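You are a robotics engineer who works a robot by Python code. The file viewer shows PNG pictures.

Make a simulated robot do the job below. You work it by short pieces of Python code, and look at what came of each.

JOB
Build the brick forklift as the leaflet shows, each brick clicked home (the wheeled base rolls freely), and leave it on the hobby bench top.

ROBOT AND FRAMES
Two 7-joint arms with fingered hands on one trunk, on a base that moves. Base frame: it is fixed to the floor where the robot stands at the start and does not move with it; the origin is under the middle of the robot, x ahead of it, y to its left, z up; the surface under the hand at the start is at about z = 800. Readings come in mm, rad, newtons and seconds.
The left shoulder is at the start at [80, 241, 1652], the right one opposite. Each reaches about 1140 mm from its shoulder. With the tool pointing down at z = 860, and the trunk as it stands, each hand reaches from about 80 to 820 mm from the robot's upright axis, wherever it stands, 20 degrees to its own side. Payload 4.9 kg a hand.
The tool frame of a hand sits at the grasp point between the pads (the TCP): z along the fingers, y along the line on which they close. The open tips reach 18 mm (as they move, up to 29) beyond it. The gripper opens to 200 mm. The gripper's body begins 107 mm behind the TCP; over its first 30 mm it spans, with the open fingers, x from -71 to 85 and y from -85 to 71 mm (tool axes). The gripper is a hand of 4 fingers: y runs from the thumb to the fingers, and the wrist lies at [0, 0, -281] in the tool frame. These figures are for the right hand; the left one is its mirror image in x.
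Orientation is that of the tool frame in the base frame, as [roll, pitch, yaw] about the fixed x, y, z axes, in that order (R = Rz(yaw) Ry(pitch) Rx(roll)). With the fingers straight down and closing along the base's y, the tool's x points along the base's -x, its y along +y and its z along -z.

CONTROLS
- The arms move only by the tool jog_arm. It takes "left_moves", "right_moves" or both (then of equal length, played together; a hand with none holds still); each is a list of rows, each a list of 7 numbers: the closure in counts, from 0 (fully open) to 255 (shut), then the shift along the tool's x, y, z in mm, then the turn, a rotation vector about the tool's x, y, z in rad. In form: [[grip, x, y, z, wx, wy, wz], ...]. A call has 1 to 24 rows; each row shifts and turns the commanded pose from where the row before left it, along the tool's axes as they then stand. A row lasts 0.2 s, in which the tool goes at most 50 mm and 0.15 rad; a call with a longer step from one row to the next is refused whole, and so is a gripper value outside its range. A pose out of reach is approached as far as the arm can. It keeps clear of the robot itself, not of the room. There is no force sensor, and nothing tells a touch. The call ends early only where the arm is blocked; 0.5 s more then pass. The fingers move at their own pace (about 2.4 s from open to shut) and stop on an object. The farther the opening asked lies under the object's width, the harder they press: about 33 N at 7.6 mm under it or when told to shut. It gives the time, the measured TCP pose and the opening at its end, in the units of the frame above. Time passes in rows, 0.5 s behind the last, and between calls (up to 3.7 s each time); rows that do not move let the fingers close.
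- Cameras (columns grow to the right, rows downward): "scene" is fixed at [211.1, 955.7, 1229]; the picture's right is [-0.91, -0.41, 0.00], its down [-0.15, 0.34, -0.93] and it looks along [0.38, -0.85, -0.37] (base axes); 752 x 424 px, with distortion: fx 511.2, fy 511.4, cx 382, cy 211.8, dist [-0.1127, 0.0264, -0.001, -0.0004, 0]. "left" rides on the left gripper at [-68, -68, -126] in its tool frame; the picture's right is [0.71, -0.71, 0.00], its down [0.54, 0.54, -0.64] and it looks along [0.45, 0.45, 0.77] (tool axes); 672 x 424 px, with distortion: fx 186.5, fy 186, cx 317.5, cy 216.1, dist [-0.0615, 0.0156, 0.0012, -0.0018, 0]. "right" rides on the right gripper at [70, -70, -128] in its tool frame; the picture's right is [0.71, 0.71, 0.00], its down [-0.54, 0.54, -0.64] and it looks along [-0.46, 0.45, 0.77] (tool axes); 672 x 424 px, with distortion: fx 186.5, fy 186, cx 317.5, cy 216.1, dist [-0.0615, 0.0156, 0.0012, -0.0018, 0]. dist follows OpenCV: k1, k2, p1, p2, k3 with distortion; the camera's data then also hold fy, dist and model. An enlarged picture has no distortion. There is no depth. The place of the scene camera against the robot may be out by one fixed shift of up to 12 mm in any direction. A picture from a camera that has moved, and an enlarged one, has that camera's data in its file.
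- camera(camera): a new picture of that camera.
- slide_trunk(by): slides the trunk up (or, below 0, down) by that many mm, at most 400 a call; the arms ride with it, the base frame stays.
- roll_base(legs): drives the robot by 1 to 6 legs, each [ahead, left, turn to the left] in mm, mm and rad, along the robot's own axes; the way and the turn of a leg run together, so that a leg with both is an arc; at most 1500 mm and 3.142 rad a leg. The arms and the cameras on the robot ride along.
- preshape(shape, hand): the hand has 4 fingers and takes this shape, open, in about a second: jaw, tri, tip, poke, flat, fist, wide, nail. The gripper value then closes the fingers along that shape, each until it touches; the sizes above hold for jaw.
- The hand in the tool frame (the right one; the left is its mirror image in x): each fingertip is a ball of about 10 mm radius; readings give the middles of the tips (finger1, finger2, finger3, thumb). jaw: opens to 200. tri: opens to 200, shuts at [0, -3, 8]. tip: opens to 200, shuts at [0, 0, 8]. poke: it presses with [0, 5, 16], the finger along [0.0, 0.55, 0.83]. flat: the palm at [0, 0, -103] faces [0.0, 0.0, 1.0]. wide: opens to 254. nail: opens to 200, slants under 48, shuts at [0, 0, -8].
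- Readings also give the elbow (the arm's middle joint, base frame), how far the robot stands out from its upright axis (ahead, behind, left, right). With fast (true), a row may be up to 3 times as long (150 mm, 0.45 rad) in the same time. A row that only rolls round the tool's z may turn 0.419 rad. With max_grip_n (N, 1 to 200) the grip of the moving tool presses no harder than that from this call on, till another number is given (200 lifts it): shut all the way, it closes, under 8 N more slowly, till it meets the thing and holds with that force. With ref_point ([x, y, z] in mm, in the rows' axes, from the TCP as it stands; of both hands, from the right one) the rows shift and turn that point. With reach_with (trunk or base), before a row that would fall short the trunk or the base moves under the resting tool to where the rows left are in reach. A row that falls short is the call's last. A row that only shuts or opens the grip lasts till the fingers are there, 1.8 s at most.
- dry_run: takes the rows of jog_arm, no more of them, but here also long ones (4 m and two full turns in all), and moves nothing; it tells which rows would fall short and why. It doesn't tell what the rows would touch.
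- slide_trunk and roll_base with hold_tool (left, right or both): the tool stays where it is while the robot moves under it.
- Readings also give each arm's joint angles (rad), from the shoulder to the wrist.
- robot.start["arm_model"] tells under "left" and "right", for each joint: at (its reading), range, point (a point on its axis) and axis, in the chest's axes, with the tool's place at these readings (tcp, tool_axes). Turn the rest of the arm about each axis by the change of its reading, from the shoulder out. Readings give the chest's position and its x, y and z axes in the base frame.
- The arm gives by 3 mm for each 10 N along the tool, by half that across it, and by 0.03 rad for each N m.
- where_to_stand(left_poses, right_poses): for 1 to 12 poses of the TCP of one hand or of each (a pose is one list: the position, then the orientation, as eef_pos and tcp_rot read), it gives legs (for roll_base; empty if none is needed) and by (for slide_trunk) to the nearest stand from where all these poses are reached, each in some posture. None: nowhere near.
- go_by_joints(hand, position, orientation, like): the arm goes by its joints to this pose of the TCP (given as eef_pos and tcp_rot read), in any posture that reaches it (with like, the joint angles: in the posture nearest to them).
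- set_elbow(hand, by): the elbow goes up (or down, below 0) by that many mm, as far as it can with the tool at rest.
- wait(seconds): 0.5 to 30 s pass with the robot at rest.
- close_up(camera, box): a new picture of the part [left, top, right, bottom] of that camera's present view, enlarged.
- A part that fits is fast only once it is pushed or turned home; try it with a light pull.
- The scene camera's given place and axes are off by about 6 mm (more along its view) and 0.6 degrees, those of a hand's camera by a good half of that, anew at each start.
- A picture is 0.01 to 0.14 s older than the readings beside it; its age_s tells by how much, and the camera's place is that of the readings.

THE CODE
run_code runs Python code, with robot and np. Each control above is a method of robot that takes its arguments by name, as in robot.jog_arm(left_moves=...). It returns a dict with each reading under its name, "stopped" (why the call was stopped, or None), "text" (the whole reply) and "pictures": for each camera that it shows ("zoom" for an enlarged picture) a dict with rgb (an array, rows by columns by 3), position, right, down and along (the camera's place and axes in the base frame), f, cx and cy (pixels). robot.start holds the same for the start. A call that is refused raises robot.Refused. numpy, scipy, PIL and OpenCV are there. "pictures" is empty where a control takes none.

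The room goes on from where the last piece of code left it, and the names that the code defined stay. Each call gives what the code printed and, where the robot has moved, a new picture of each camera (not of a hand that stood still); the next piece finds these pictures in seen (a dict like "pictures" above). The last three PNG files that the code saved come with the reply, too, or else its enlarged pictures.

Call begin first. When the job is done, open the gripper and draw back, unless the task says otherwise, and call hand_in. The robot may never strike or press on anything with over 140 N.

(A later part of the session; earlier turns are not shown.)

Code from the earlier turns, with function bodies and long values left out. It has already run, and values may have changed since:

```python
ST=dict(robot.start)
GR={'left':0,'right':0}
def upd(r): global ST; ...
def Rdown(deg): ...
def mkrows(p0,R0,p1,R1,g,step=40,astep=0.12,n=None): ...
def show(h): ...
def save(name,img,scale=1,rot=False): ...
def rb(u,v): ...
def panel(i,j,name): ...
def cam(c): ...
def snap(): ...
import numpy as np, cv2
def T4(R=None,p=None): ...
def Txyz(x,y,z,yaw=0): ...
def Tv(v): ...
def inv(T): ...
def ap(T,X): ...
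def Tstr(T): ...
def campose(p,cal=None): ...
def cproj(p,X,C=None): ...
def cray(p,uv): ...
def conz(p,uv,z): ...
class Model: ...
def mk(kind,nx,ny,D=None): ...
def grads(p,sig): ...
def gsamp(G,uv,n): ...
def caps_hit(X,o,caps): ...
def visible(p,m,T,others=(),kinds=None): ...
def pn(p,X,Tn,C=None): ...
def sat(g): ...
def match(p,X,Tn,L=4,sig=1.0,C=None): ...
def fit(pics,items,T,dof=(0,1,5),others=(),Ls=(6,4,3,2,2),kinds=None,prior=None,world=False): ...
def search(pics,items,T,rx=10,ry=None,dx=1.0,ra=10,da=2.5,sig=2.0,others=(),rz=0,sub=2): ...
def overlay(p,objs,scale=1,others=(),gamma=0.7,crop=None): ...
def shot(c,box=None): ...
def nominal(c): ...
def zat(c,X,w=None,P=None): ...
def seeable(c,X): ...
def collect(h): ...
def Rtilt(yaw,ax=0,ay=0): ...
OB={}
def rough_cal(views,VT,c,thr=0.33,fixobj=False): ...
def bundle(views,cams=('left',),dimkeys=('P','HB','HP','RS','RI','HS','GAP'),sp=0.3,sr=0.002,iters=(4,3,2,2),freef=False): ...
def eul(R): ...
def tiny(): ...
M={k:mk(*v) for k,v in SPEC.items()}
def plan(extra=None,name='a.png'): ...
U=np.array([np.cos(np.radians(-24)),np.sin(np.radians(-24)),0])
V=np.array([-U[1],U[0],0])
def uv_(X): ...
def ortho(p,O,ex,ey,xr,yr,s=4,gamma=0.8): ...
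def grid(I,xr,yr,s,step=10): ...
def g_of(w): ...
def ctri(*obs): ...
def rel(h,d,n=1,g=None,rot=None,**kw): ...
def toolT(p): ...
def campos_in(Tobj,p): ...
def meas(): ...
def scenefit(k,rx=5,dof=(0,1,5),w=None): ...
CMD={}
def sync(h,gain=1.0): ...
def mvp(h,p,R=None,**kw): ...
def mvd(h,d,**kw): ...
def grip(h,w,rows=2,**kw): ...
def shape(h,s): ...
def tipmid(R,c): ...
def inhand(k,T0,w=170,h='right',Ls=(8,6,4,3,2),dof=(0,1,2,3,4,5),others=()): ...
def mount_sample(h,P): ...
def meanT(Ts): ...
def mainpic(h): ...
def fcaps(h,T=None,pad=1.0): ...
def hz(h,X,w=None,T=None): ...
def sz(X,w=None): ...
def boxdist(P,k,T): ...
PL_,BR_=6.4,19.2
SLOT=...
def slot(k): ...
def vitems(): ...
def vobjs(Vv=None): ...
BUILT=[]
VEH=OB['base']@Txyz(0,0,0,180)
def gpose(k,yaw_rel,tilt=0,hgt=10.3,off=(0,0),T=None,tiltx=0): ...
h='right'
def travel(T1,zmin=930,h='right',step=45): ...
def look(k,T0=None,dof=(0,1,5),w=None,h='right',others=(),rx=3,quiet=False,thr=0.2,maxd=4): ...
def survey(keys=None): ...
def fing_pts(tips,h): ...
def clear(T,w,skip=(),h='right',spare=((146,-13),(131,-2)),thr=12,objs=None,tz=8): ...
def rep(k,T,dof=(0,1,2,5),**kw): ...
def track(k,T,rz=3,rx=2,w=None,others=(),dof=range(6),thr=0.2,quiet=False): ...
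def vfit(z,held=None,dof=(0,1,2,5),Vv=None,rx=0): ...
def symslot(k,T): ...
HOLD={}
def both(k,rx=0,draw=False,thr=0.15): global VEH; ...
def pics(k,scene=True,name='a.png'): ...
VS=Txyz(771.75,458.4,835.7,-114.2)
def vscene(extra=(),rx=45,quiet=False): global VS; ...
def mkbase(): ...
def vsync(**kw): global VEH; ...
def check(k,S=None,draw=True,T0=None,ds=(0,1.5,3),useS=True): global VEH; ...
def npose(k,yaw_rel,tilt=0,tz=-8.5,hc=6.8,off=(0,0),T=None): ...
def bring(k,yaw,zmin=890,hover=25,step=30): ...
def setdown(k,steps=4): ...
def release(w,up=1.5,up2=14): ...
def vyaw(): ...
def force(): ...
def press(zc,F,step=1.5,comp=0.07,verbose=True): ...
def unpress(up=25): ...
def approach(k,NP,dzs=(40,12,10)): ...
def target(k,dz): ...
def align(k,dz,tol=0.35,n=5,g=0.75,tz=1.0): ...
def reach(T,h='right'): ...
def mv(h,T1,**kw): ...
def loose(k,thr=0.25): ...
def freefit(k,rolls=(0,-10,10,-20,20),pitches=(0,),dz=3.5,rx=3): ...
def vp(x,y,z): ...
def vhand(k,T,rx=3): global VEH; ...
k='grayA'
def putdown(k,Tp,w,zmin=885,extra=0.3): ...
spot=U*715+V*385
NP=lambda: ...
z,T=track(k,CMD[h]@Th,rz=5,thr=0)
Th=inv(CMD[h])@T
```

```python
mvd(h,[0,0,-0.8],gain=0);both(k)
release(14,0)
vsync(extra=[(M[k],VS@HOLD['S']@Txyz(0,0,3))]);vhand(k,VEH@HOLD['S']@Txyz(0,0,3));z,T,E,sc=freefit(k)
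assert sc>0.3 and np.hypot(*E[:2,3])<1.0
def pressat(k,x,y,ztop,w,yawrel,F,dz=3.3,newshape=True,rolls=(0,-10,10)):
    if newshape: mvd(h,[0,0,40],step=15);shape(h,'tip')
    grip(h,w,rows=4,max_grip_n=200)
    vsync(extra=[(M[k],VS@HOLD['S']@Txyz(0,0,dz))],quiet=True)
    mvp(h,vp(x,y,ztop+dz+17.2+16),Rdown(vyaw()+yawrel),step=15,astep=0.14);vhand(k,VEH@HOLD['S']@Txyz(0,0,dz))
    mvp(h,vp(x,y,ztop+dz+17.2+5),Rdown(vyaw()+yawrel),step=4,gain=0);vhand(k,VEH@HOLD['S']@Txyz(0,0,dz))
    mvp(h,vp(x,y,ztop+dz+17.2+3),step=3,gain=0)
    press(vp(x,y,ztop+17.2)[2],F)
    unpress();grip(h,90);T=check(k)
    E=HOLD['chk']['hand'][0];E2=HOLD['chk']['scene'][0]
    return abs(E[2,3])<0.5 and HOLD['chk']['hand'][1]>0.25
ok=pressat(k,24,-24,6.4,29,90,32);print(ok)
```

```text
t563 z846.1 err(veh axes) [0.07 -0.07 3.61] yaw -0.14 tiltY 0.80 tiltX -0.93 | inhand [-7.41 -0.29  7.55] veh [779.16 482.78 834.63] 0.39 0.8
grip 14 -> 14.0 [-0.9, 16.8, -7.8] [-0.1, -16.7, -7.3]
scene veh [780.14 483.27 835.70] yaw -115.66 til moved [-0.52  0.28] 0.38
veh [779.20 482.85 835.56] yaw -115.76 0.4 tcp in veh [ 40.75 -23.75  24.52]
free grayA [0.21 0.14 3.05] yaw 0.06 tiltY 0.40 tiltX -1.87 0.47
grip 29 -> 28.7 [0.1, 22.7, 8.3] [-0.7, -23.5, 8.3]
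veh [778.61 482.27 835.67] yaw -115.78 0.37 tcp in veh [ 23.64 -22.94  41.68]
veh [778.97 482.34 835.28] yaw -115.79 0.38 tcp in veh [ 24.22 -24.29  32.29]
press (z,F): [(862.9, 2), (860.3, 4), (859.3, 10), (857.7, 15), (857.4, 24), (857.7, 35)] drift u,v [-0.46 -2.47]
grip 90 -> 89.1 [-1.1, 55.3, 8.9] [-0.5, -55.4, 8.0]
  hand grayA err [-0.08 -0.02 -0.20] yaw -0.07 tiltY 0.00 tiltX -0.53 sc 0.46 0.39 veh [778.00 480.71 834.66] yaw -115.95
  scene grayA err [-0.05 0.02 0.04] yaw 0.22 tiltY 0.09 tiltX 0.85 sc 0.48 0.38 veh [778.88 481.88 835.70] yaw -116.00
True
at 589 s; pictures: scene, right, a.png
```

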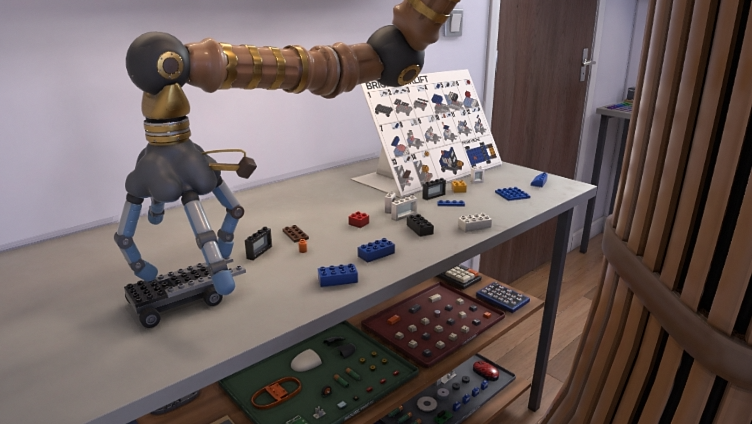

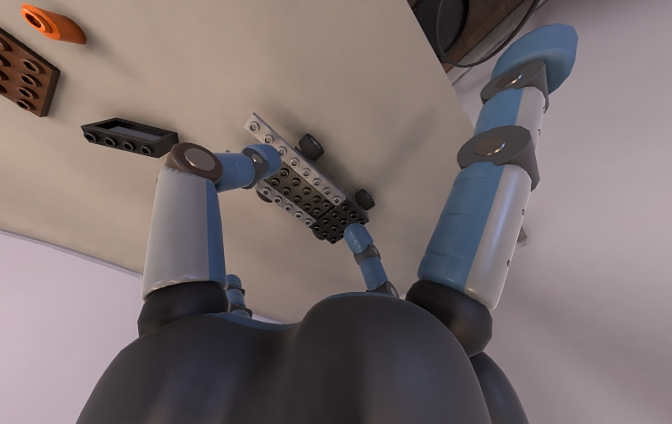

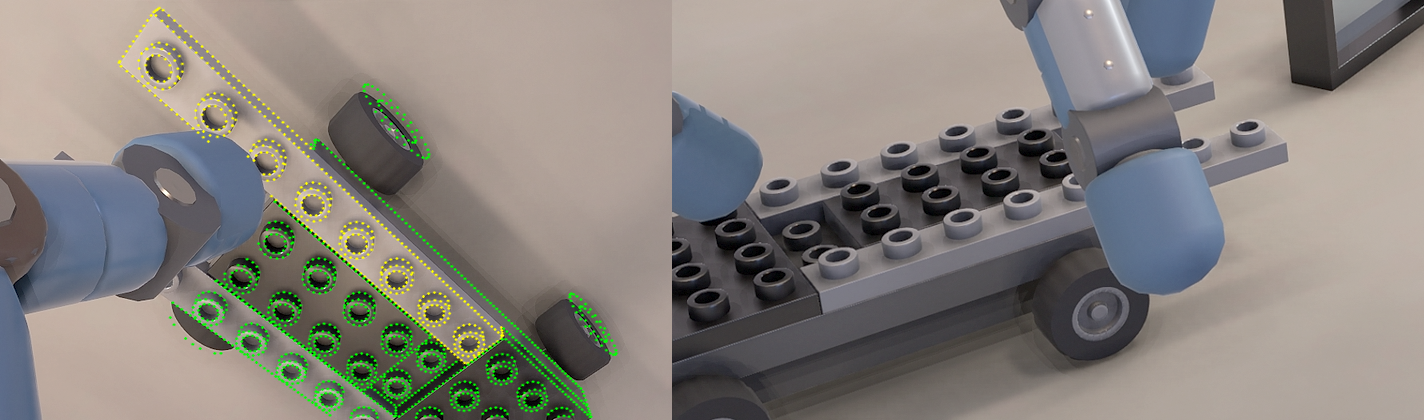

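```python
BUILT.append(k);del OB[k]
def mkbase():
    m=mk('base',8,4);m.X=list(m.X);m.T=list(m.T);m.K=list(m.K);m.cyl=list(m.cyl)
    for sx in(-1,1):
        for sy in(-1,1):
            m.circ([sx*48.9,sy*47.3,-17.5],7.7,1,20,ax=1)
            ex=[(np.array([np.cos(a_),0,np.sin(a_)]),np.cos(a_)*sx*49-17.8*np.sin(a_)+13.8) for a_ in np.radians([45,135,225,315])]
            m.solid([sx*49-13.8,min(sy*32.5,sy*47.1),-32],[sx*49+13.8,max(sy*32.5,sy*47.1),-4],ex)
    m.solid([-60,-28,-24],[60,28,-9]);return m.done()
M['base']=mkbase()
import functools
press=functools.partial(press,comp=0.03)
def pick(k,NP,F=5,dzs=(45,22,14),lift=14,shp='tip',w=None):
    if ST[h+'_shape']!=shp:
        if CMD[h][2,3]<925: mvd(h,[0,0,925-CMD[h][2,3]],step=20)
        shape(h,shp)
    grip(h,w,rows=3,max_grip_n=200)
    z,T=approach(k,NP,dzs)
    mv(h,NP(),step=4,gain=0);z,T=rep(k,T)
    grip(h,0,rows=4,max_grip_n=F);z,T=track(k,T);Th=inv(CMD[h])@T
    mvd(h,[0,0,lift],step=4,gain=0);z,T=track(k,CMD[h]@Th,rz=3);HOLD['T']=inv(CMD[h])@T;print(ST[h+'_fingertips'])
    HOLD['bias']=np.zeros(3);HOLD['fixR']=None
    return z,T
SLOT['blueA'],SLOT['blueB']=(2.5,1.5,PL_,90),(0.5,1.5,PL_,90)
k='blueA'
z,T=pick(k,lambda:gpose(k,-90,0,12.5),w=76)
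mvd(h,[0,0,30],step=10)
bring(k,-116,hover=22,zmin=900,step=30)
align(k,12,1.0,1);align(k,6.5,0.4,4);pics(k)
```

```text
grip 76 -> 76.4 [0.1, 48.2, 8.1] [-0.1, -47.8, 8.3]
right [566.9 186.1 867.7] [  0.26   0.   -28.11] open 76.2 q [ 1.73  1.02 -2.43  2.26  0.59 -1.4   0.22] t 594.7
blueA [565.46 186.94 802.25] yaw 61.89 tiltY 0.00 tiltX 0.00 | tool [-0.83 -0.35 -65.70] yaw 90.05 tiltY 0.08 tiltX 0.00 0.44
blueA [565.84 186.61 801.58] yaw 61.94 tiltY 0.00 tiltX 0.00 | tool [0.49 -0.12 -43.17] yaw 90.05 tiltY 0.00 tiltX 0.00 0.4
blueA [565.81 185.42 801.32] yaw 61.92 tiltY 0.00 tiltX 0.00 | tool [0.54 -1.06 -34.77] yaw 89.98 tiltY 0.00 tiltX 0.00 0.39
821.8 in tool [-0.10 -0.04 -19.86] yaw 89.97 tiltY 0.00 tiltX 0.00 [0.1, 48.2, 8.1] [-0.1, -47.8, 8.3] 76.2
grip 0 -> 60.6 [-0.5, 39.8, 8.2] [0.3, -39.4, 7.5]
t599.9 z821.8 blueA in tool [-0.03 -0.03 -19.47] yaw 89.88 tiltY 0.39 tiltX -0.15 0.4 60.6
t601.1 z835.8 blueA in tool [-0.12 -0.19 -19.29] yaw 89.82 tiltY 0.48 tiltX -0.19 0.42 60.6
[[121.1, 0.4, 4.2], [-0.5, 39.8, 8.2], [-122.3, -0.2, 3.5], [0.3, -39.4, 7.5]]
scene veh [778.88 481.91 835.70] yaw -116.06 til moved [-0.02 -0.06] 0.43
right [786.1 495.8 882.1] [   0.38   -0.11 -115.71] open 60.4 q [ 0.62  0.58 -1.26  1.52  0.55 -1.7   1.54] t 607.3
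scene veh [778.97 481.87 835.70] yaw -116.11 til moved [-0.01  0.1 ] 0.41
t607 z882.4 err(veh axes) [-0.42 0.26 21.39] yaw 0.33 tiltY 0.31 tiltX 0.79 | inhand [-0.02 -0.14 19.4 ] veh [778.18 480.7  834.95] 0.43 60.4
t608 z873.1 err(veh axes) [-0.00 -0.00 11.46] yaw -0.20 tiltY -0.03 tiltX 0.25 | inhand [ 0.   -0.29 19.35] veh [778.1  480.76 835.55] 0.44 60.4
t609 z868.1 err(veh axes) [0.08 1.21 7.26] yaw -0.20 tiltY 0.06 tiltX 0.05 | inhand [-0.01 -0.25 19.4 ] veh [777.13 481.31 834.74] 0.44 60.4
t610 z867.5 err(veh axes) [-0.45 -0.06 6.26] yaw 0.29 tiltY -0.00 tiltX 0.01 | inhand [-0.   -0.26 19.39] veh [777.16 480.78 835.18] 0.44 60.4
t610 z867.7 err(veh axes) [-0.46 -0.06 6.33] yaw 0.31 tiltY 0.00 tiltX 0.01 | inhand [-0.01 -0.25 19.4 ] veh [776.99 480.47 835.28] 0.44 60.4
t610 z867.8 err(veh axes) [-0.12 0.14 6.41] yaw -0.30 tiltY -0.02 tiltX -0.01 | inhand [ 0.   -0.27 19.38] veh [776.92 480.51 835.35] 0.44 60.4
at 610 s; pictures: scene, right, a.png
```

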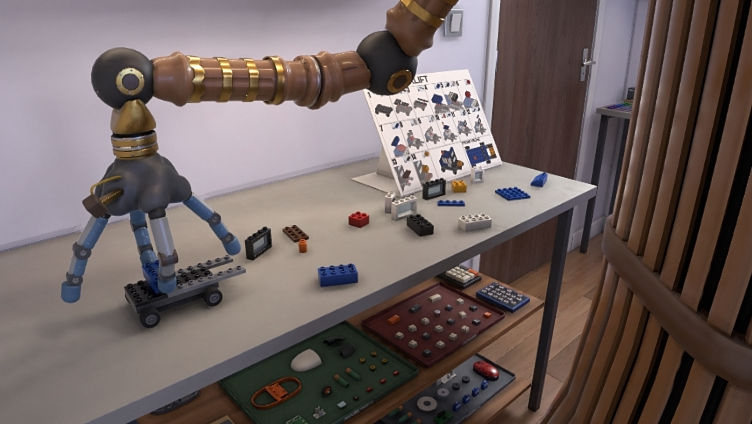

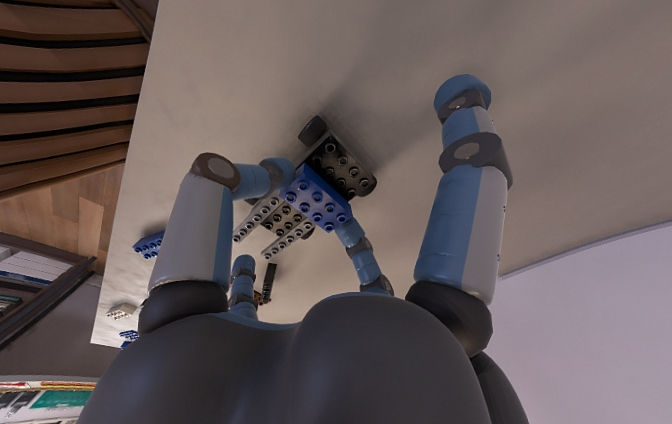

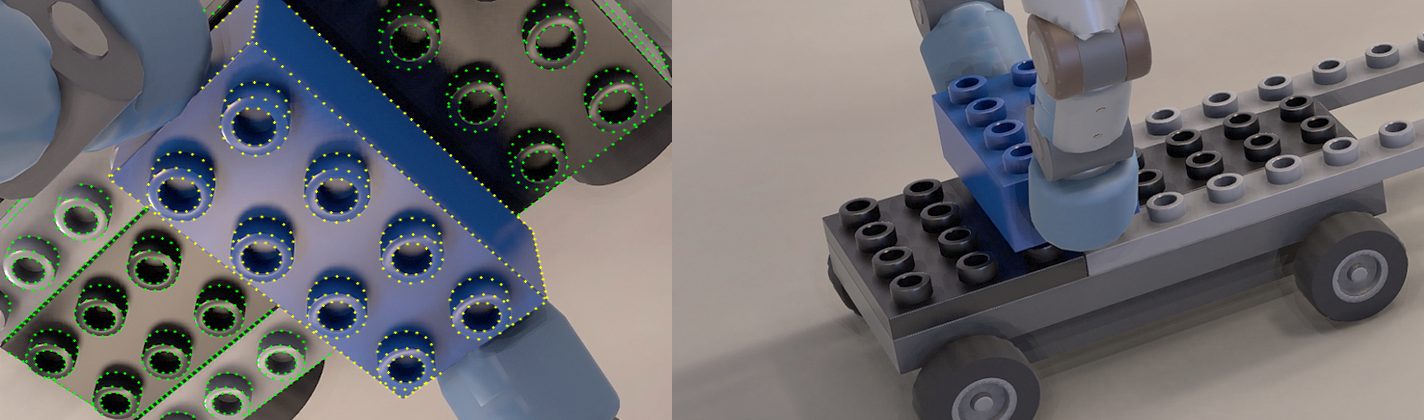

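```python
def seat(k,w,up2=22,tol=0.4):
    align(k,5.2,tol,4);setdown(k,5);E=HOLD['E']
    assert np.hypot(*E[:2,3])<0.9 and E[2,3]<4.6,'not seated'
    release(w,0.8,up2)
    Ts=lambda Vv:Vv@HOLD['S']@Txyz(0,0,3)
    vsync(extra=[(M[k],Ts(VS))],quiet=True);vhand(k,Ts(VEH));z,T,E,sc=freefit(k,rolls=(0,-6,6),rx=1.8)
    if not(sc>0.27 and np.hypot(*E[:2,3])<1.1):
        save('bad.png',overlay(z,[(M[k],T,(255,255,0))]+vobjs()));raise RuntimeError('loose part off')
seat(k,78)
ok=pressat(k,-16,0,PL_+BR_,13,0,42,newshape=False);print(ok)
```

```text
t611 z866.6 err(veh axes) [0.60 -0.85 4.27] yaw -0.27 tiltY 0.02 tiltX 0.04 | inhand [-0.01 -0.24 19.42] veh [778.04 480.62 836.24] 0.44 60.4
t612 z867.3 err(veh axes) [-0.22 0.47 4.65] yaw 0.24 tiltY -0.02 tiltX -0.21 | inhand [-0.01 -0.15 19.33] veh [777.27 480.58 836.64] 0.44 60.9
t612 z867.7 err(veh axes) [-0.23 0.23 6.06] yaw 0.26 tiltY 0.02 tiltX -0.13 | inhand [-0.01 -0.06 19.3 ] veh [777.13 480.45 835.68] 0.44 61.1
t612 z866.7 err(veh axes) [0.42 0.88 5.21] yaw 0.25 tiltY 0.01 tiltX -0.13 | inhand [-0.06 -0.04 19.39] veh [776.83 481.27 835.44] 0.44 61.1
t613 z865.7 err(veh axes) [-0.05 0.11 3.79] yaw 0.26 tiltY 0.02 tiltX -0.10 | inhand [-0.07 -0.01 19.42] veh [776.91 481.03 835.83] 0.44 61.1
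t614 z864.7 err(veh axes) [0.26 0.30 3.16] yaw 0.04 tiltY 0.44 tiltX -0.03 | inhand [-0.    0.07 19.32] veh [777.01 481.4  835.55] 0.44 61.1
t614 z863.7 err(veh axes) [0.28 0.34 2.95] yaw 0.03 tiltY 0.34 tiltX 0.04 | inhand [-0.03  0.11 19.16] veh [777.02 481.39 834.93] 0.44 61.2
grip 78 -> 77.0 [-0.1, 49.5, 8.3] [0.5, -48.1, 7.8]
veh [777.73 480.95 836.06] yaw -115.73 0.43 tcp in veh [-15.9   -0.34  50.47]
free blueA [0.14 0.29 3.10] yaw 0.01 tiltY 0.56 tiltX -0.43 0.48
grip 13 -> 12.5 [-0.2, 15.6, 8.2] [0.0, -16.3, 8.7]
veh [773.37 480.70 834.55] yaw -113.17 0.4 tcp in veh [-17.55   1.58  61.79]
veh [773.47 480.45 834.72] yaw -113.15 0.4 tcp in veh [-16.19  -0.18  50.92]
press (z,F): [(880.3, -2), (879.2, 5), (879.1, 14), (877.9, 20), (876.2, 25), (877.2, 38), (876.6, 46)] drift u,v [-0.26 -1.28]
grip 90 -> 91.1 [-0.1, 55.7, 8.4] [-0.3, -53.7, 8.1]
  hand blueA err [-0.00 0.05 -0.16] yaw -0.03 tiltY 0.40 tiltX -0.02 sc 0.48 0.43 veh [774.62 481.09 834.96] yaw -113.08
  scene blueA err [0.02 -0.01 -0.17] yaw -0.07 tiltY 0.25 tiltX -0.02 sc 0.46 0.4 veh [775.54 482.25 835.70] yaw -112.92
True
at 637 s; pictures: scene, right, a.png
```

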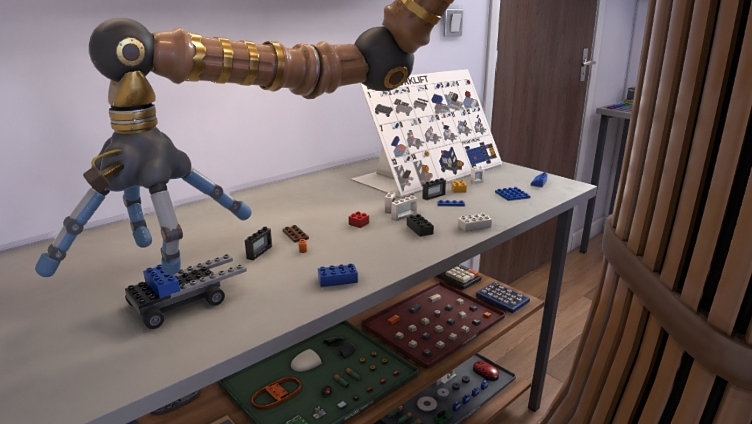

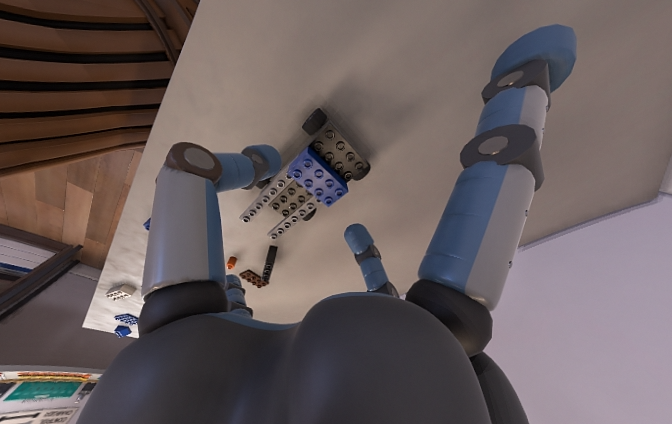

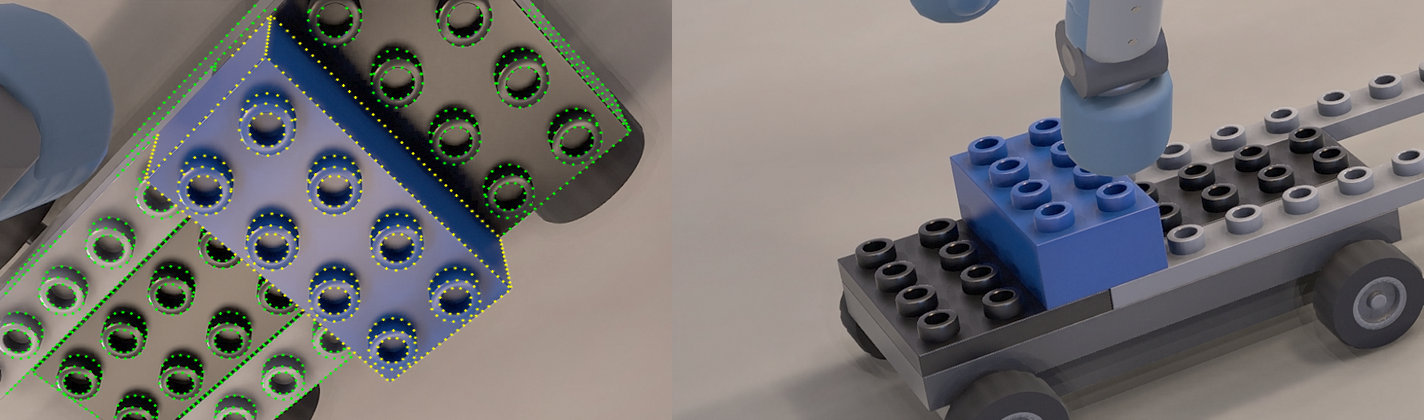

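```python
BUILT.append(k);del OB[k]
def pressat(k,x,y,ztop,w,yawrel,F,dz=3.3,newshape=False,clearz=0):
    zc=VEH[2,3]+max(ztop+dz+4.2,clearz)+17.2+(45 if newshape else 14)
    if CMD[h][2,3]<zc: mvd(h,[0,0,zc-CMD[h][2,3]],step=12)
    if newshape: shape(h,'tip')
    grip(h,w,rows=4,max_grip_n=200)
    vsync(extra=[(M[k],VS@HOLD['S']@Txyz(0,0,dz))],quiet=True)
    mvp(h,vp(x,y,ztop+dz+17.2+18),Rdown(vyaw()+yawrel),step=15,astep=0.14);vhand(k,VEH@HOLD['S']@Txyz(0,0,dz))
    mvp(h,vp(x,y,ztop+dz+17.2+7),Rdown(vyaw()+yawrel),step=4,gain=0);vhand(k,VEH@HOLD['S']@Txyz(0,0,dz))
    mvp(h,vp(x,y,ztop+dz+17.2+3),step=3,gain=0)
    press(vp(x,y,ztop+17.2)[2],F)
    unpress();grip(h,90);T=check(k)
    E=HOLD['chk']['hand'][0]
    return abs(E[2,3])<0.5 and HOLD['chk']['hand'][1]>0.25
def lower_beside(k,b,top=32):
    HOLD['bias']=np.array(b,float)
    align(k,top-4,0.8,3);align(k,16,1.0,1);align(k,7,0.7,2)
    HOLD['bias']=np.array(b,float)*0.06
k='blueB'
z,T=pick(k,lambda:gpose(k,-90,0,12.5),w=76)
mvd(h,[0,0,30],step=10);HOLD['bias']=np.array([-2,0,0])
bring(k,-116,hover=36,zmin=905,step=30)
lower_beside(k,[-2,0,0]);pics(k,name='b.png')
seat(k,78)
```

```text
grip 76 -> 76.8 [-0.1, 47.1, 7.6] [0.4, -47.0, 7.7]
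right [585.3 303.3 867.7] [  0.15   0.11 -50.91] open 76.8 q [ 1.49  0.8  -2.27  2.16  0.58 -1.57  0.71] t 641.9
blueB [582.21 302.07 803.49] yaw 39.38 tiltY 0.00 tiltX 0.00 | tool [-1.08 -2.44 -64.52] yaw 90.16 tiltY 0.04 tiltX -0.03 0.41
blueB [582.63 301.79 803.57] yaw 39.09 tiltY 0.00 tiltX 0.00 | tool [0.49 0.15 -42.42] yaw 89.71 tiltY 0.00 tiltX 0.00 0.41
blueB [582.69 302.32 802.25] yaw 39.24 tiltY 0.00 tiltX 0.00 | tool [-0.37 0.39 -35.82] yaw 90.15 tiltY 0.00 tiltX 0.00 0.41
822.7 in tool [0.09 0.20 -20.27] yaw 90.17 tiltY 0.00 tiltX 0.00 [-0.1, 47.1, 7.6] [-1.0, -47.8, 9.2] 76.8
grip 0 -> 59.2 [0.4, 40.1, 8.7] [-0.5, -39.3, 8.3]
t646.7 z822.7 blueB in tool [0.18 -0.05 -20.08] yaw 90.12 tiltY -0.39 tiltX -0.13 0.4 59.2
t647.9 z836.7 blueB in tool [0.16 -0.12 -20.03] yaw 90.05 tiltY -0.29 tiltX -0.19 0.41 59.2
[[121.1, 0.3, 2.6], [0.4, 40.1, 8.7], [-120.7, 0.4, 4.5], [-0.5, -39.3, 8.3]]
scene veh [775.50 482.32 835.70] yaw -112.91 til moved [-0.06 -0.12] 0.42
right [792.7 528.2 895.3] [  -0.21    0.29 -112.96] open 58.7 q [ 0.51  0.61 -1.18  1.47  0.57 -1.7   1.51] t 653.6
scene veh [775.58 482.25 835.70] yaw -112.97 til moved [0.02 0.1 ] 0.41
t654 z896.7 err(veh axes) [-1.36 -0.45 34.83] yaw 0.19 tiltY 0.16 tiltX -0.33 | inhand [-0.18  0.31 20.07] veh [775.38 481.86 835.12] 0.45 58.7
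t654 z889.9 err(veh axes) [-2.97 0.68 28.53] yaw 0.10 tiltY -0.12 tiltX -0.10 | inhand [-0.12  0.18 19.9 ] veh [774.18 481.39 834.75] 0.44 58.7
t655 z889.5 err(veh axes) [-1.57 0.56 27.86] yaw 0.11 tiltY 0.01 tiltX 0.02 | inhand [-0.14  0.23 19.97] veh [774.06 482.15 834.97] 0.44 58.7
t656 z877.6 err(veh axes) [-3.00 0.14 15.87] yaw -0.34 tiltY -0.01 tiltX 0.01 | inhand [-0.14  0.25 19.98] veh [773.83 481.16 835.09] 0.46 58.7
t657 z868.8 err(veh axes) [-1.69 -0.54 6.44] yaw 0.14 tiltY -0.01 tiltX 0.02 | inhand [-0.14  0.25 19.97] veh [774.33 481.28 835.65] 0.45 58.7
t658 z867.5 err(veh axes) [-0.56 0.55 5.58] yaw 0.10 tiltY -0.03 tiltX -0.04 | inhand [-0.11  0.2  19.9 ] veh [773.54 481.19 835.34] 0.45 58.7
t658 z867.2 err(veh axes) [0.11 -0.30 5.74] yaw 0.12 tiltY 0.04 tiltX 0.02 | inhand [-0.11  0.22 19.94] veh [774.04 481.34 834.87] 0.46 58.7
t659 z866.2 err(veh axes) [0.06 -0.51 4.88] yaw 0.12 tiltY 0.06 tiltX 0.04 | inhand [-0.13  0.25 19.97] veh [774.24 481.18 834.69] 0.45 58.7
t659 z865.2 err(veh axes) [0.37 -0.09 4.09] yaw 0.13 tiltY 0.05 tiltX 0.04 | inhand [-0.13  0.25 19.97] veh [774.3  481.55 834.48] 0.45 58.7
t660 z864.2 err(veh axes) [0.08 0.08 3.64] yaw -0.06 tiltY -0.05 tiltX 0.10 | inhand [-0.17  0.32 19.66] veh [774.29 481.47 834.24] 0.46 58.7
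t660 z863.2 err(veh axes) [0.09 0.08 3.60] yaw -0.07 tiltY -0.02 tiltX 0.08 | inhand [-0.2   0.27 19.73] veh [774.25 481.47 833.22] 0.45 58.7
grip 78 -> 76.5 [0.8, 49.2, 8.4] [-0.3, -48.5, 8.1]
veh [773.25 481.33 833.81] yaw -113.15 0.46 tcp in veh [-48.56   0.7   52.23]
free blueB [0.24 0.42 3.11] yaw 0.01 tiltY 0.25 tiltX 0.27 0.42
at 663 s; pictures: scene, right, b.png
```

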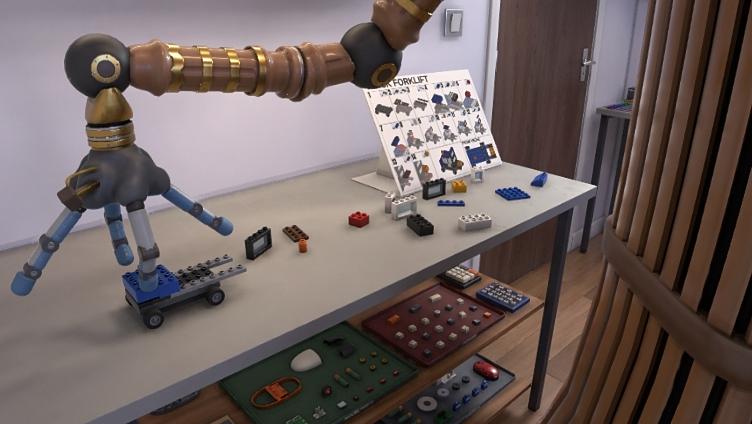

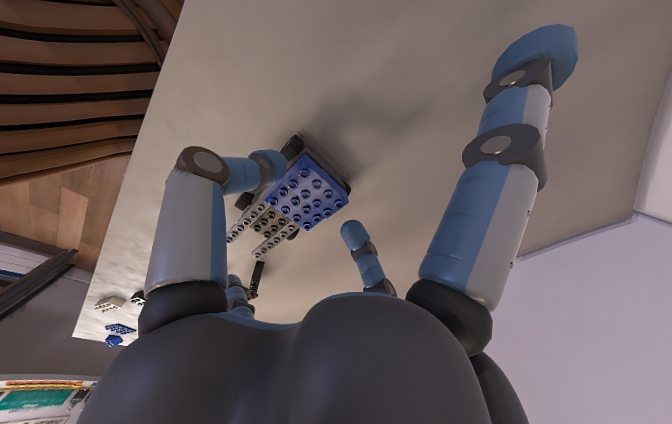

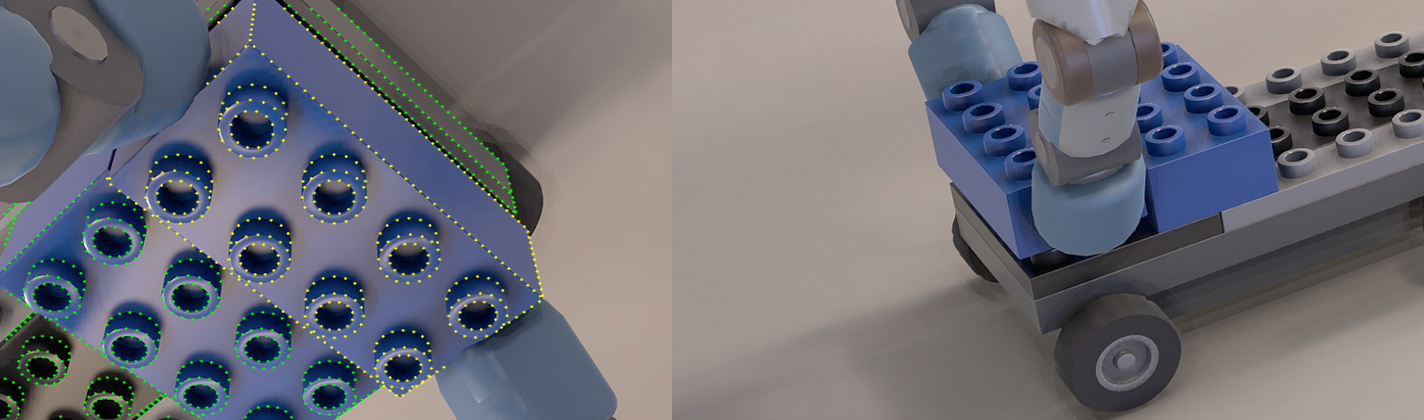

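```python
def press(zc,F,step=1.5,comp=0.03,verbose=True,dstep=3.0):
    log=[];sh=np.array(ST['chest position'])+np.array(ST['chest axes']).T@np.array([73,-241 if h=='right' else 241,0]);rad=CMD[h][:3,3]-sh;rad[2]=0;rad/=np.linalg.norm(rad)
    f=0;applied=0;p0=CMD[h][:3,3].copy()
    for i in range(40):
        fn=f+dstep/0.3 if f>3 else 0;d=max(0,fn*comp-applied);applied+=d
        mvd(h,np.array([0,0,-dstep])-rad*d,step=step,gain=0);f=force();log.append((round(ST[h+'_eef_pos'][2]-zc,1),round(f)))
        if ST[h+'_eef_pos'][2]<zc-3.2: print('!! sank too far');break
        if f>=F-4 or CMD[h][2,3]<zc-F*0.3-6: break
    HOLD['comp']=rad*applied;dev=np.array(ST[h+'_eef_pos'])-p0
    if verbose: print('press (dz,F):',log,'drift u,v',uv_(dev))
    return log
ok=pressat(k,-41,0,PL_+BR_,13,0,46);print(ok)
for kk in('wht24','blk24'):
    for tl in(-12,-6,0,6,12): print(kk,tl,clear(gpose(kk,-90,tl,12.5),74,(kk,),spare=((146,-13),(131,-2),(121,4))))
```

```text
grip 13 -> 13.0 [-0.2, 15.3, 7.6] [-0.3, -15.5, 8.2]
veh [774.50 478.85 832.09] yaw -112.98 0.37 tcp in veh [-43.81  -0.34  66.52]
veh [775.20 480.38 833.44] yaw -112.79 0.39 tcp in veh [-39.32   0.08  51.74]
press (dz,F): [(np.float64(4.4), 4), (np.float64(5.6), 18), (np.float64(4.3), 23), (np.float64(4.5), 34), (np.float64(1.2), 33), (np.float64(0.9), 42), (np.float64(0.9), 52)] drift u,v [-0.06  0.43]
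grip 90 -> 90.4 [0.3, 55.6, 8.3] [0.4, -54.6, 8.2]
  hand blueB err [0.02 0.05 0.29] yaw 0.03 tiltY 1.06 tiltX -0.09 sc 0.4 0.42 veh [775.18 483.42 835.32] yaw -112.98
  scene blueB err [0.06 -0.01 0.19] yaw -0.16 tiltY 1.10 tiltX -0.14 sc 0.42 0.41 veh [776.08 483.91 835.70] yaw -112.81
True
wht24 -12 {}
wht24 -6 {'s-:blue14': 9.6}
wht24 0 {'s-:blue14': -1.8, 's-:table': 6.0}
wht24 6 {'s-:blue14': -10.5, 's-:table': -6.7}
wht24 12 {'s-:blue14': -13.0, 's-:table': -11.4}
blk24 -12 {'s+:table': -11.4, 'f:wwin4': -7.6}
blk24 -6 {'s+:table': -6.7, 'f:wwin4': -6.4, 's-:wht24': 4.4}
blk24 0 {'s+:table': 6.0, 'f:wwin4': -5.4, 's-:wht24': 1.8, 's-:table': 6.0}
blk24 6 {'f:wwin4': -4.6, 's-:wht24': 0.7, 's-:table': -6.7}
blk24 12 {'f:wwin4': -3.9, 's-:wht24': 0.7, 's-:table': -11.4}
at 684 s; pictures: scene, right, a.png
```

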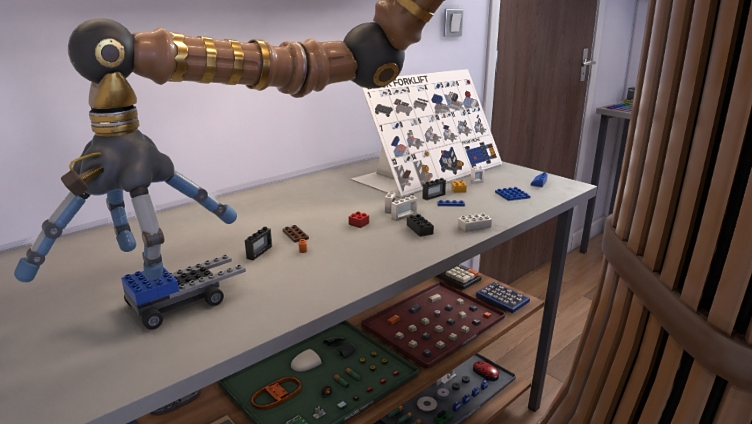

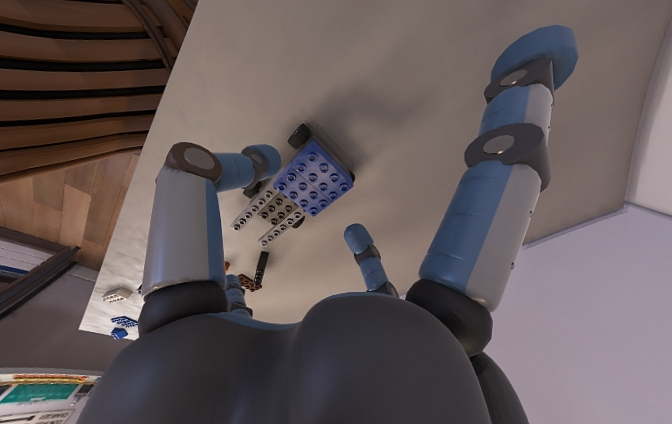

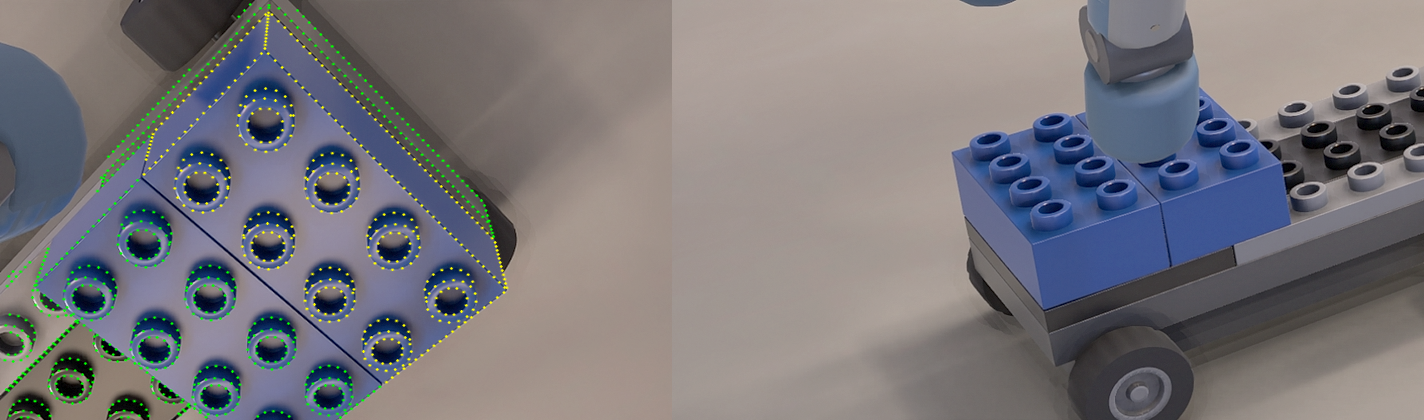

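```python
BUILT.append(k);OB.pop(k,None)
_press=press
def press(zc,F,**kw):
    kw['verbose']=False;log=_press(float(zc),F,**kw);print('press (dz,F):',[(float(a_),b_) for a_,b_ in log]);return log
ok=pressat(k,-32,0,PL_+BR_,29,90,58,dz=0.5);print(ok)
```

```text
grip 29 -> 28.0 [0.2, 24.1, 8.1] [0.9, -24.4, 7.7]
veh [775.55 482.88 833.88] yaw -112.76 0.43 tcp in veh [-32.17  -0.11  62.05]
veh [776.16 482.05 833.59] yaw -113.03 0.44 tcp in veh [-32.53  -1.03  50.6 ]
press (dz,F): [(4.9, 15), (4.5, 23), (4.3, 33), (4.5, 43), (4.5, 53), (4.6, 64)]
grip 90 -> 89.6 [-0.5, 55.3, 8.4] [0.7, -54.6, 7.9]
  hand blueB err [0.00 0.04 0.15] yaw -0.10 tiltY -0.15 tiltX 0.10 sc 0.48 0.45 veh [774.96 479.91 833.51] yaw -112.97
  scene blueB err [0.05 -0.01 -0.01] yaw -0.24 tiltY 0.08 tiltX -0.00 sc 0.46 0.41 veh [775.06 481.67 835.70] yaw -112.76
True
at 706 s; pictures: scene, right, a.png
```

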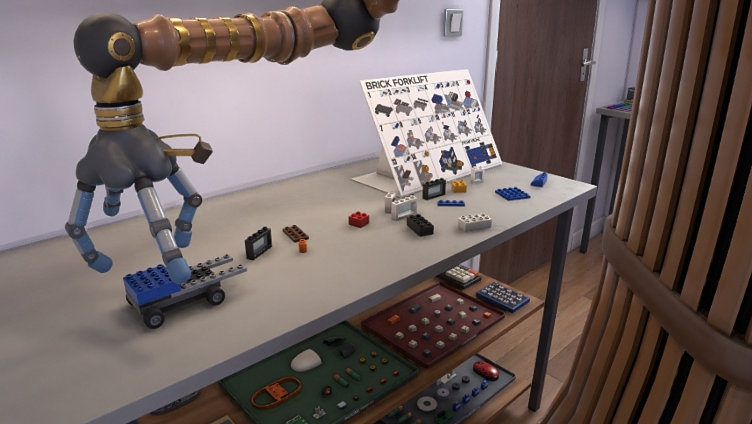

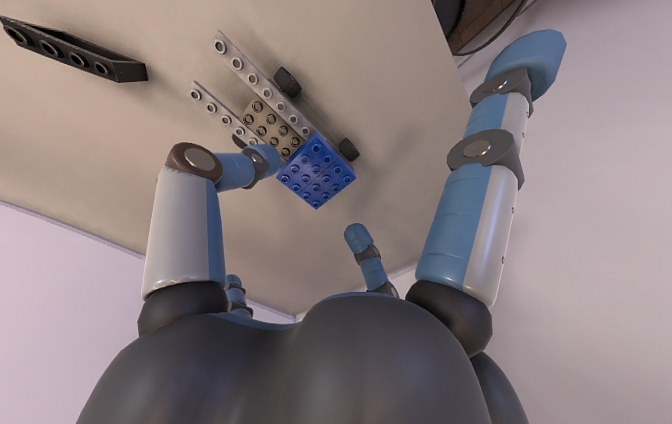

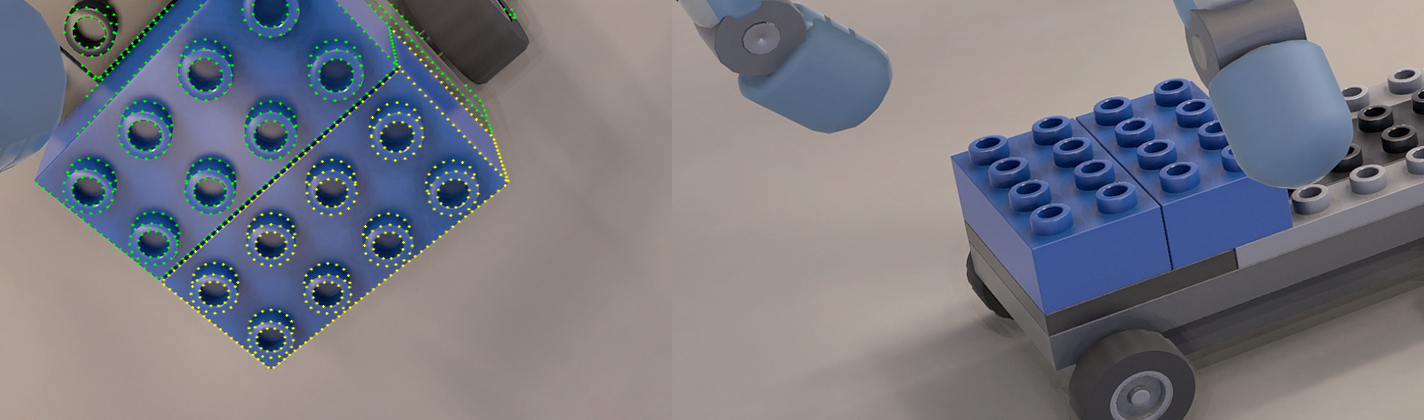

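```python
k='wht24'
z,T=pick(k,lambda:gpose(k,-90,-8,12.5),w=76)
mvd(h,[0,0,30],step=10);HOLD['bias']=np.array([2,0,0])
bring(k,-113,hover=36,zmin=915,step=30)
lower_beside(k,[2,0,0]);pics(k,name='b.png')
seat(k,78)
ok=pressat(k,16,0,PL_+BR_,13,0,46);print(ok)
```

```text
grip 76 -> 76.6 [0.0, 47.1, 7.9] [-0.4, -47.9, 8.8]
right [433.4 -19.4 867.2] [  0.26  -8.02 -44.27] open 76.3 q [ 0.21 -0.9   0.45  2.36  0.26 -1.41 -0.88] t 714.4
wht24 [432.67 -21.97 802.15] yaw 46.03 tiltY 0.00 tiltX 0.00 | tool [-7.71 -1.89 -65.16] yaw 90.20 tiltY 0.05 tiltX 8.01 0.45
wht24 [434.36 -21.03 803.43] yaw 45.63 tiltY 0.00 tiltX 0.00 | tool [-4.06 1.85 -40.97] yaw 89.60 tiltY 0.06 tiltX 8.00 0.45
wht24 [434.43 -22.19 802.75] yaw 45.76 tiltY 0.00 tiltX 0.00 | tool [-2.94 -0.78 -35.03] yaw 90.13 tiltY -0.02 tiltX 8.00 0.45
823.2 in tool [-2.17 0.74 -20.21] yaw 90.13 tiltY -0.02 tiltX 8.00 [0.2, 48.3, 8.2] [-0.4, -47.9, 8.8] 76.3
grip 0 -> 61.9 [0.1, 38.3, 7.8] [0.0, -41.5, 7.4]
t719.1 z823.2 wht24 in tool [-1.66 -1.52 -19.57] yaw 90.18 tiltY -0.50 tiltX 7.97 0.45 61.9
t720.2 z837.2 wht24 in tool [-1.66 -1.52 -19.68] yaw 90.19 tiltY -0.45 tiltX 8.02 0.45 61.6
[[121.9, -0.3, 3.1], [0.1, 38.3, 7.8], [-122.5, 0.8, 3.5], [0.0, -41.5, 7.4]]
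scene veh [775.06 481.71 835.70] yaw -112.75 til moved [0.01 0.01] 0.43
!! off right [-82.61 -17.58  12.89  -0.03  -0.    -0.17]
!! off right [-80.95 -19.25  -4.9   -0.03  -0.    -0.17]
right [721.  398.8 913.3] [  -0.15   -8.08 -103.4 ] open 61.5 q [ 1.86 -0.58 -1.6   1.8  -0.73 -1.82  0.23] t 728.5
scene veh [775.18 481.62 835.70] yaw -112.83 til moved [0.03 0.14] 0.41
t728 z913.3 err(veh axes) [82.50 -18.68 51.83] yaw 9.76 tiltY -0.05 tiltX 0.25 | inhand [ 1.76 -1.59 20.03] veh [774.76 481.55 834.7 ] 0.43 61.5
Traceback (most recent call last):
  File "code89", line 6, in <module>
    lower_beside(k,[2,0,0]);pics(k,name='b.png')
    ~~~~~~~~~~~~^^^^^^^^^^^
  File "code86", line 18, in lower_beside
    align(k,top-4,0.8,3);align(k,16,1.0,1);align(k,7,0.7,2)
    ~~~~~^^^^^^^^^^^^^^^
  File "code68", line 15, in align
    mv(h,T1,step=4,gain=0);E=both(k)
                             ~~~~^^^
  File "code50", line 20, in both
    if i['sc']<0.2: save('bad.png',overlay(z2,vobjs(Vv)+[(M[k],T)]));raise RuntimeError('poor vehicle fit')
                                                                     ^^^^^^^^^^^^^^^^^^^^^^^^^^^^^^^^^^^^^^
RuntimeError: poor vehicle fit
at 729 s; pictures: scene, right, bad.png
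```

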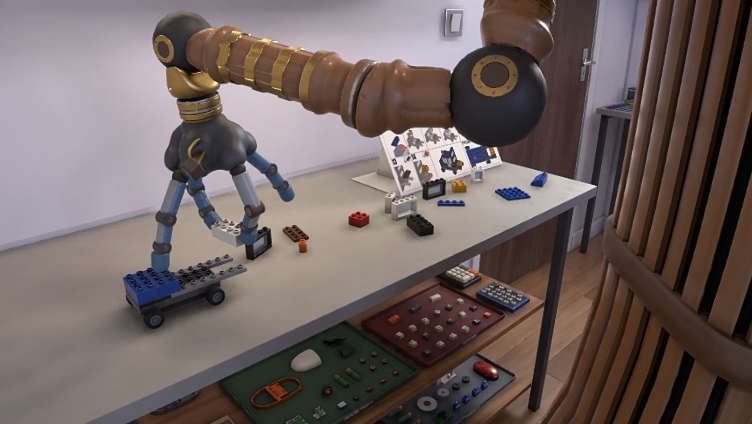

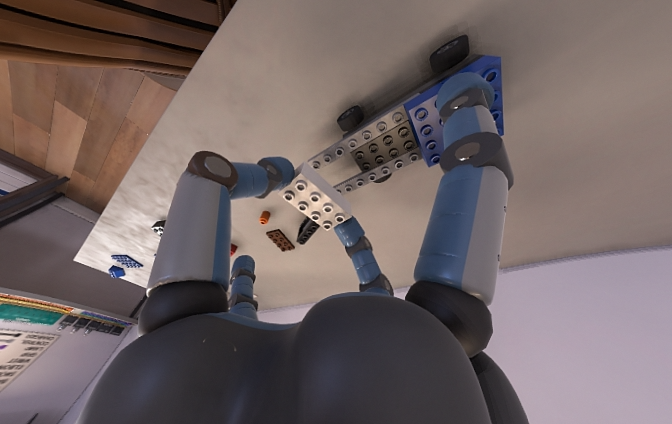

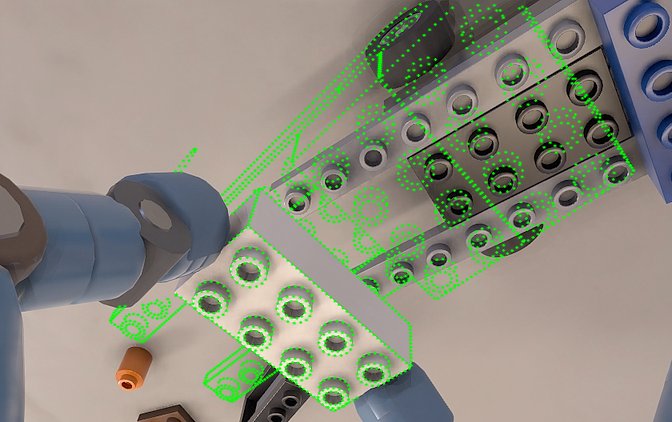

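```python
def _mv(h,T1,g=None,step=40,astep=0.13,n=None,gain=0.3,hold=0,**kw):
    T0=CMD[h];g=GR[h] if g is None else g
    rows=mkrows(T0[:3,3],T0[:3,:3],T1[:3,3],T1[:3,:3],g,step,astep,n)+[[g,0,0,0,0,0,0]]*hold
    for i in range(0,len(rows),24):
        r=upd(robot.jog_arm(**{h+'_moves':rows[i:i+24]},**kw))
        if r['stopped'] or 'short' in r['text']:
            sync(h);raise RuntimeError('move ended early: %s | %s'%(r['stopped'],[l for l in r['text'].split('\n') if 'short' in l]))
    GR[h]=g;CMD[h]=T1.copy();d=np.array(ST[h+'_eef_pos'])-T1[:3,3]
    if np.hypot(*d[:2])>10 or (gain and np.linalg.norm(d)>7): sync(h);raise RuntimeError('hand is off by %s'%d)
    if gain: sync(h,gain)
    return r
sync(h);print(Tstr(CMD[h]))
mvd(h,[0,-20,50],step=15,gain=1);show(h)
QG=[0.4,0.55,-0.9,1.6,0.45,-1.85,1.2]
def byjoints(T,like,hh='right'):
    r=upd(robot.go_by_joints(hand=hh,position=[float(x) for x in T[:3,3]],orientation=eul(T[:3,:3]),like=like));sync(hh);CMD[hh]=meanT([CMD[hh],T]);show(hh);print(r['stopped'],ST[hh+'_elbow'])
T1=CMD[h].copy();T1[:3,3]=[740,370,965];byjoints(T1,QG)
z,T=track(k,CMD[h]@HOLD['T']);HOLD['T']=inv(CMD[h])@T;tiny()
```

```text
[720.80 398.70 912.80] yaw 76.60 tiltY 8.08 tiltX -179.85
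Traceback (most recent call last):
  File "code90", line 14, in <module>
    mvd(h,[0,-20,50],step=15,gain=1);show(h)
    ~~~^^^^^^^^^^^^^^^^^^^^^^^^^^^^^
  File "code32", line 19, in mvd
    def mvd(h,d,**kw): return mv(h,T4(None,d)@CMD[h],**kw)
                              ~~^^^^^^^^^^^^^^^^^^^^^^^^^^
  File "code70", line 10, in mv
    return _mv(h,T1,**kw)
  File "code90", line 8, in _mv
    sync(h);raise RuntimeError('move ended early: %s | %s'%(r['stopped'],[l for l in r['text'].split('\n') if 'short' in l]))
            ^^^^^^^^^^^^^^^^^^^^^^^^^^^^^^^^^^^^^^^^^^^^^^^^^^^^^^^^^^^^^^^^^^^^^^^^^^^^^^^^^^^^^^^^^^^^^^^^^^^^^^^^^^^^^^^^^
RuntimeError: move ended early: None | ['right hand out of reach, approached as far as the arm can: row 2 (row 2: joint 1 at its end (1 is at the shoulder); short by 8.0 mm and 0.0 rad)']
at 730 s; pictures: scene, right
```

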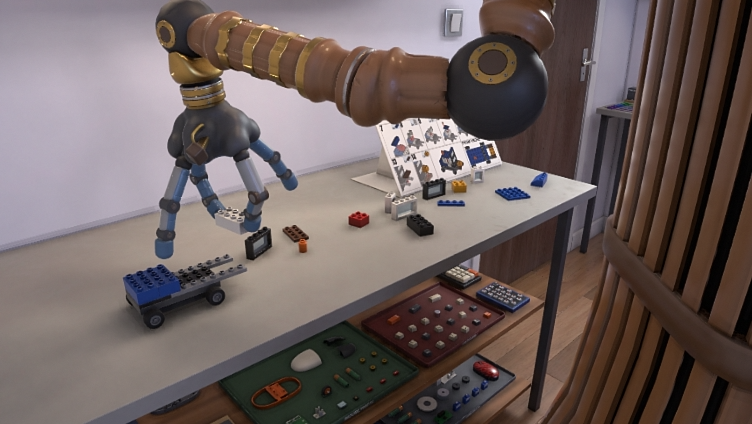

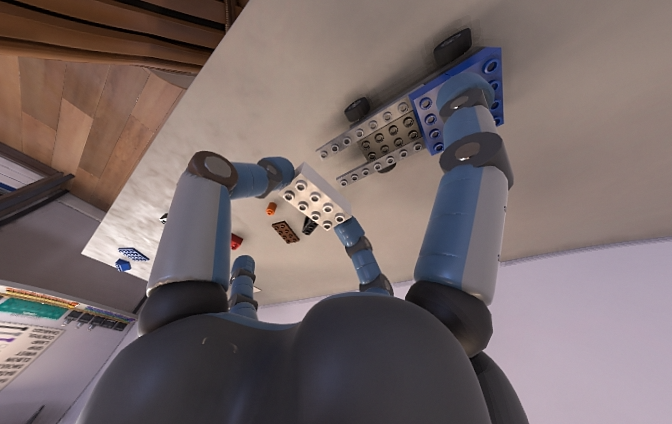

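```python
upd(robot.slide_trunk(by=70));sync('right');sync('left');show(h)
QG=[0.4,0.55,-0.9,1.6,0.45,-1.85,1.2]
def byjoints(T,like,hh='right'):
    r=upd(robot.go_by_joints(hand=hh,position=[float(x) for x in T[:3,3]],orientation=eul(T[:3,:3]),like=like));sync(hh);CMD[hh]=meanT([CMD[hh],T]);show(hh);print(r['stopped'],ST[hh+'_elbow'])
T1=CMD[h].copy();T1[:3,3]=[740,385,990];byjoints(T1,[0.1,0.4,-0.4,1.6,0.2,-1.9,1.1])
z,T=track(k,CMD[h]@HOLD['T']);HOLD['T']=inv(CMD[h])@T;tiny()
```

```text
right [ 717.6  390.5 1000.6] [  -0.72   -8.42 -103.28] open 61.5 q [ 1.86 -0.64 -1.56  1.84 -0.8  -1.82  0.16] t 731.2
Traceback (most recent call last):
  File "code91", line 6, in <module>
    T1=CMD[h].copy();T1[:3,3]=[740,385,990];byjoints(T1,[0.1,0.4,-0.4,1.6,0.2,-1.9,1.1])
                                            ~~~~~~~~^^^^^^^^^^^^^^^^^^^^^^^^^^^^^^^^^^^^
  File "code91", line 5, in byjoints
    r=upd(robot.go_by_joints(hand=hh,position=[float(x) for x in T[:3,3]],orientation=eul(T[:3,:3]),like=like));sync(hh);CMD[hh]=meanT([CMD[hh],T]);show(hh);print(r['stopped'],ST[hh+'_elbow'])
          ~~~~~~~~~~~~~~~~~~^^^^^^^^^^^^^^^^^^^^^^^^^^^^^^^^^^^^^^^^^^^^^^^^^^^^^^^^^^^^^^^^^^^^^^^^^^^^^^^^^^
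Refused: it found no way there; nothing moved
at 731 s; pictures: scene, right, left
```

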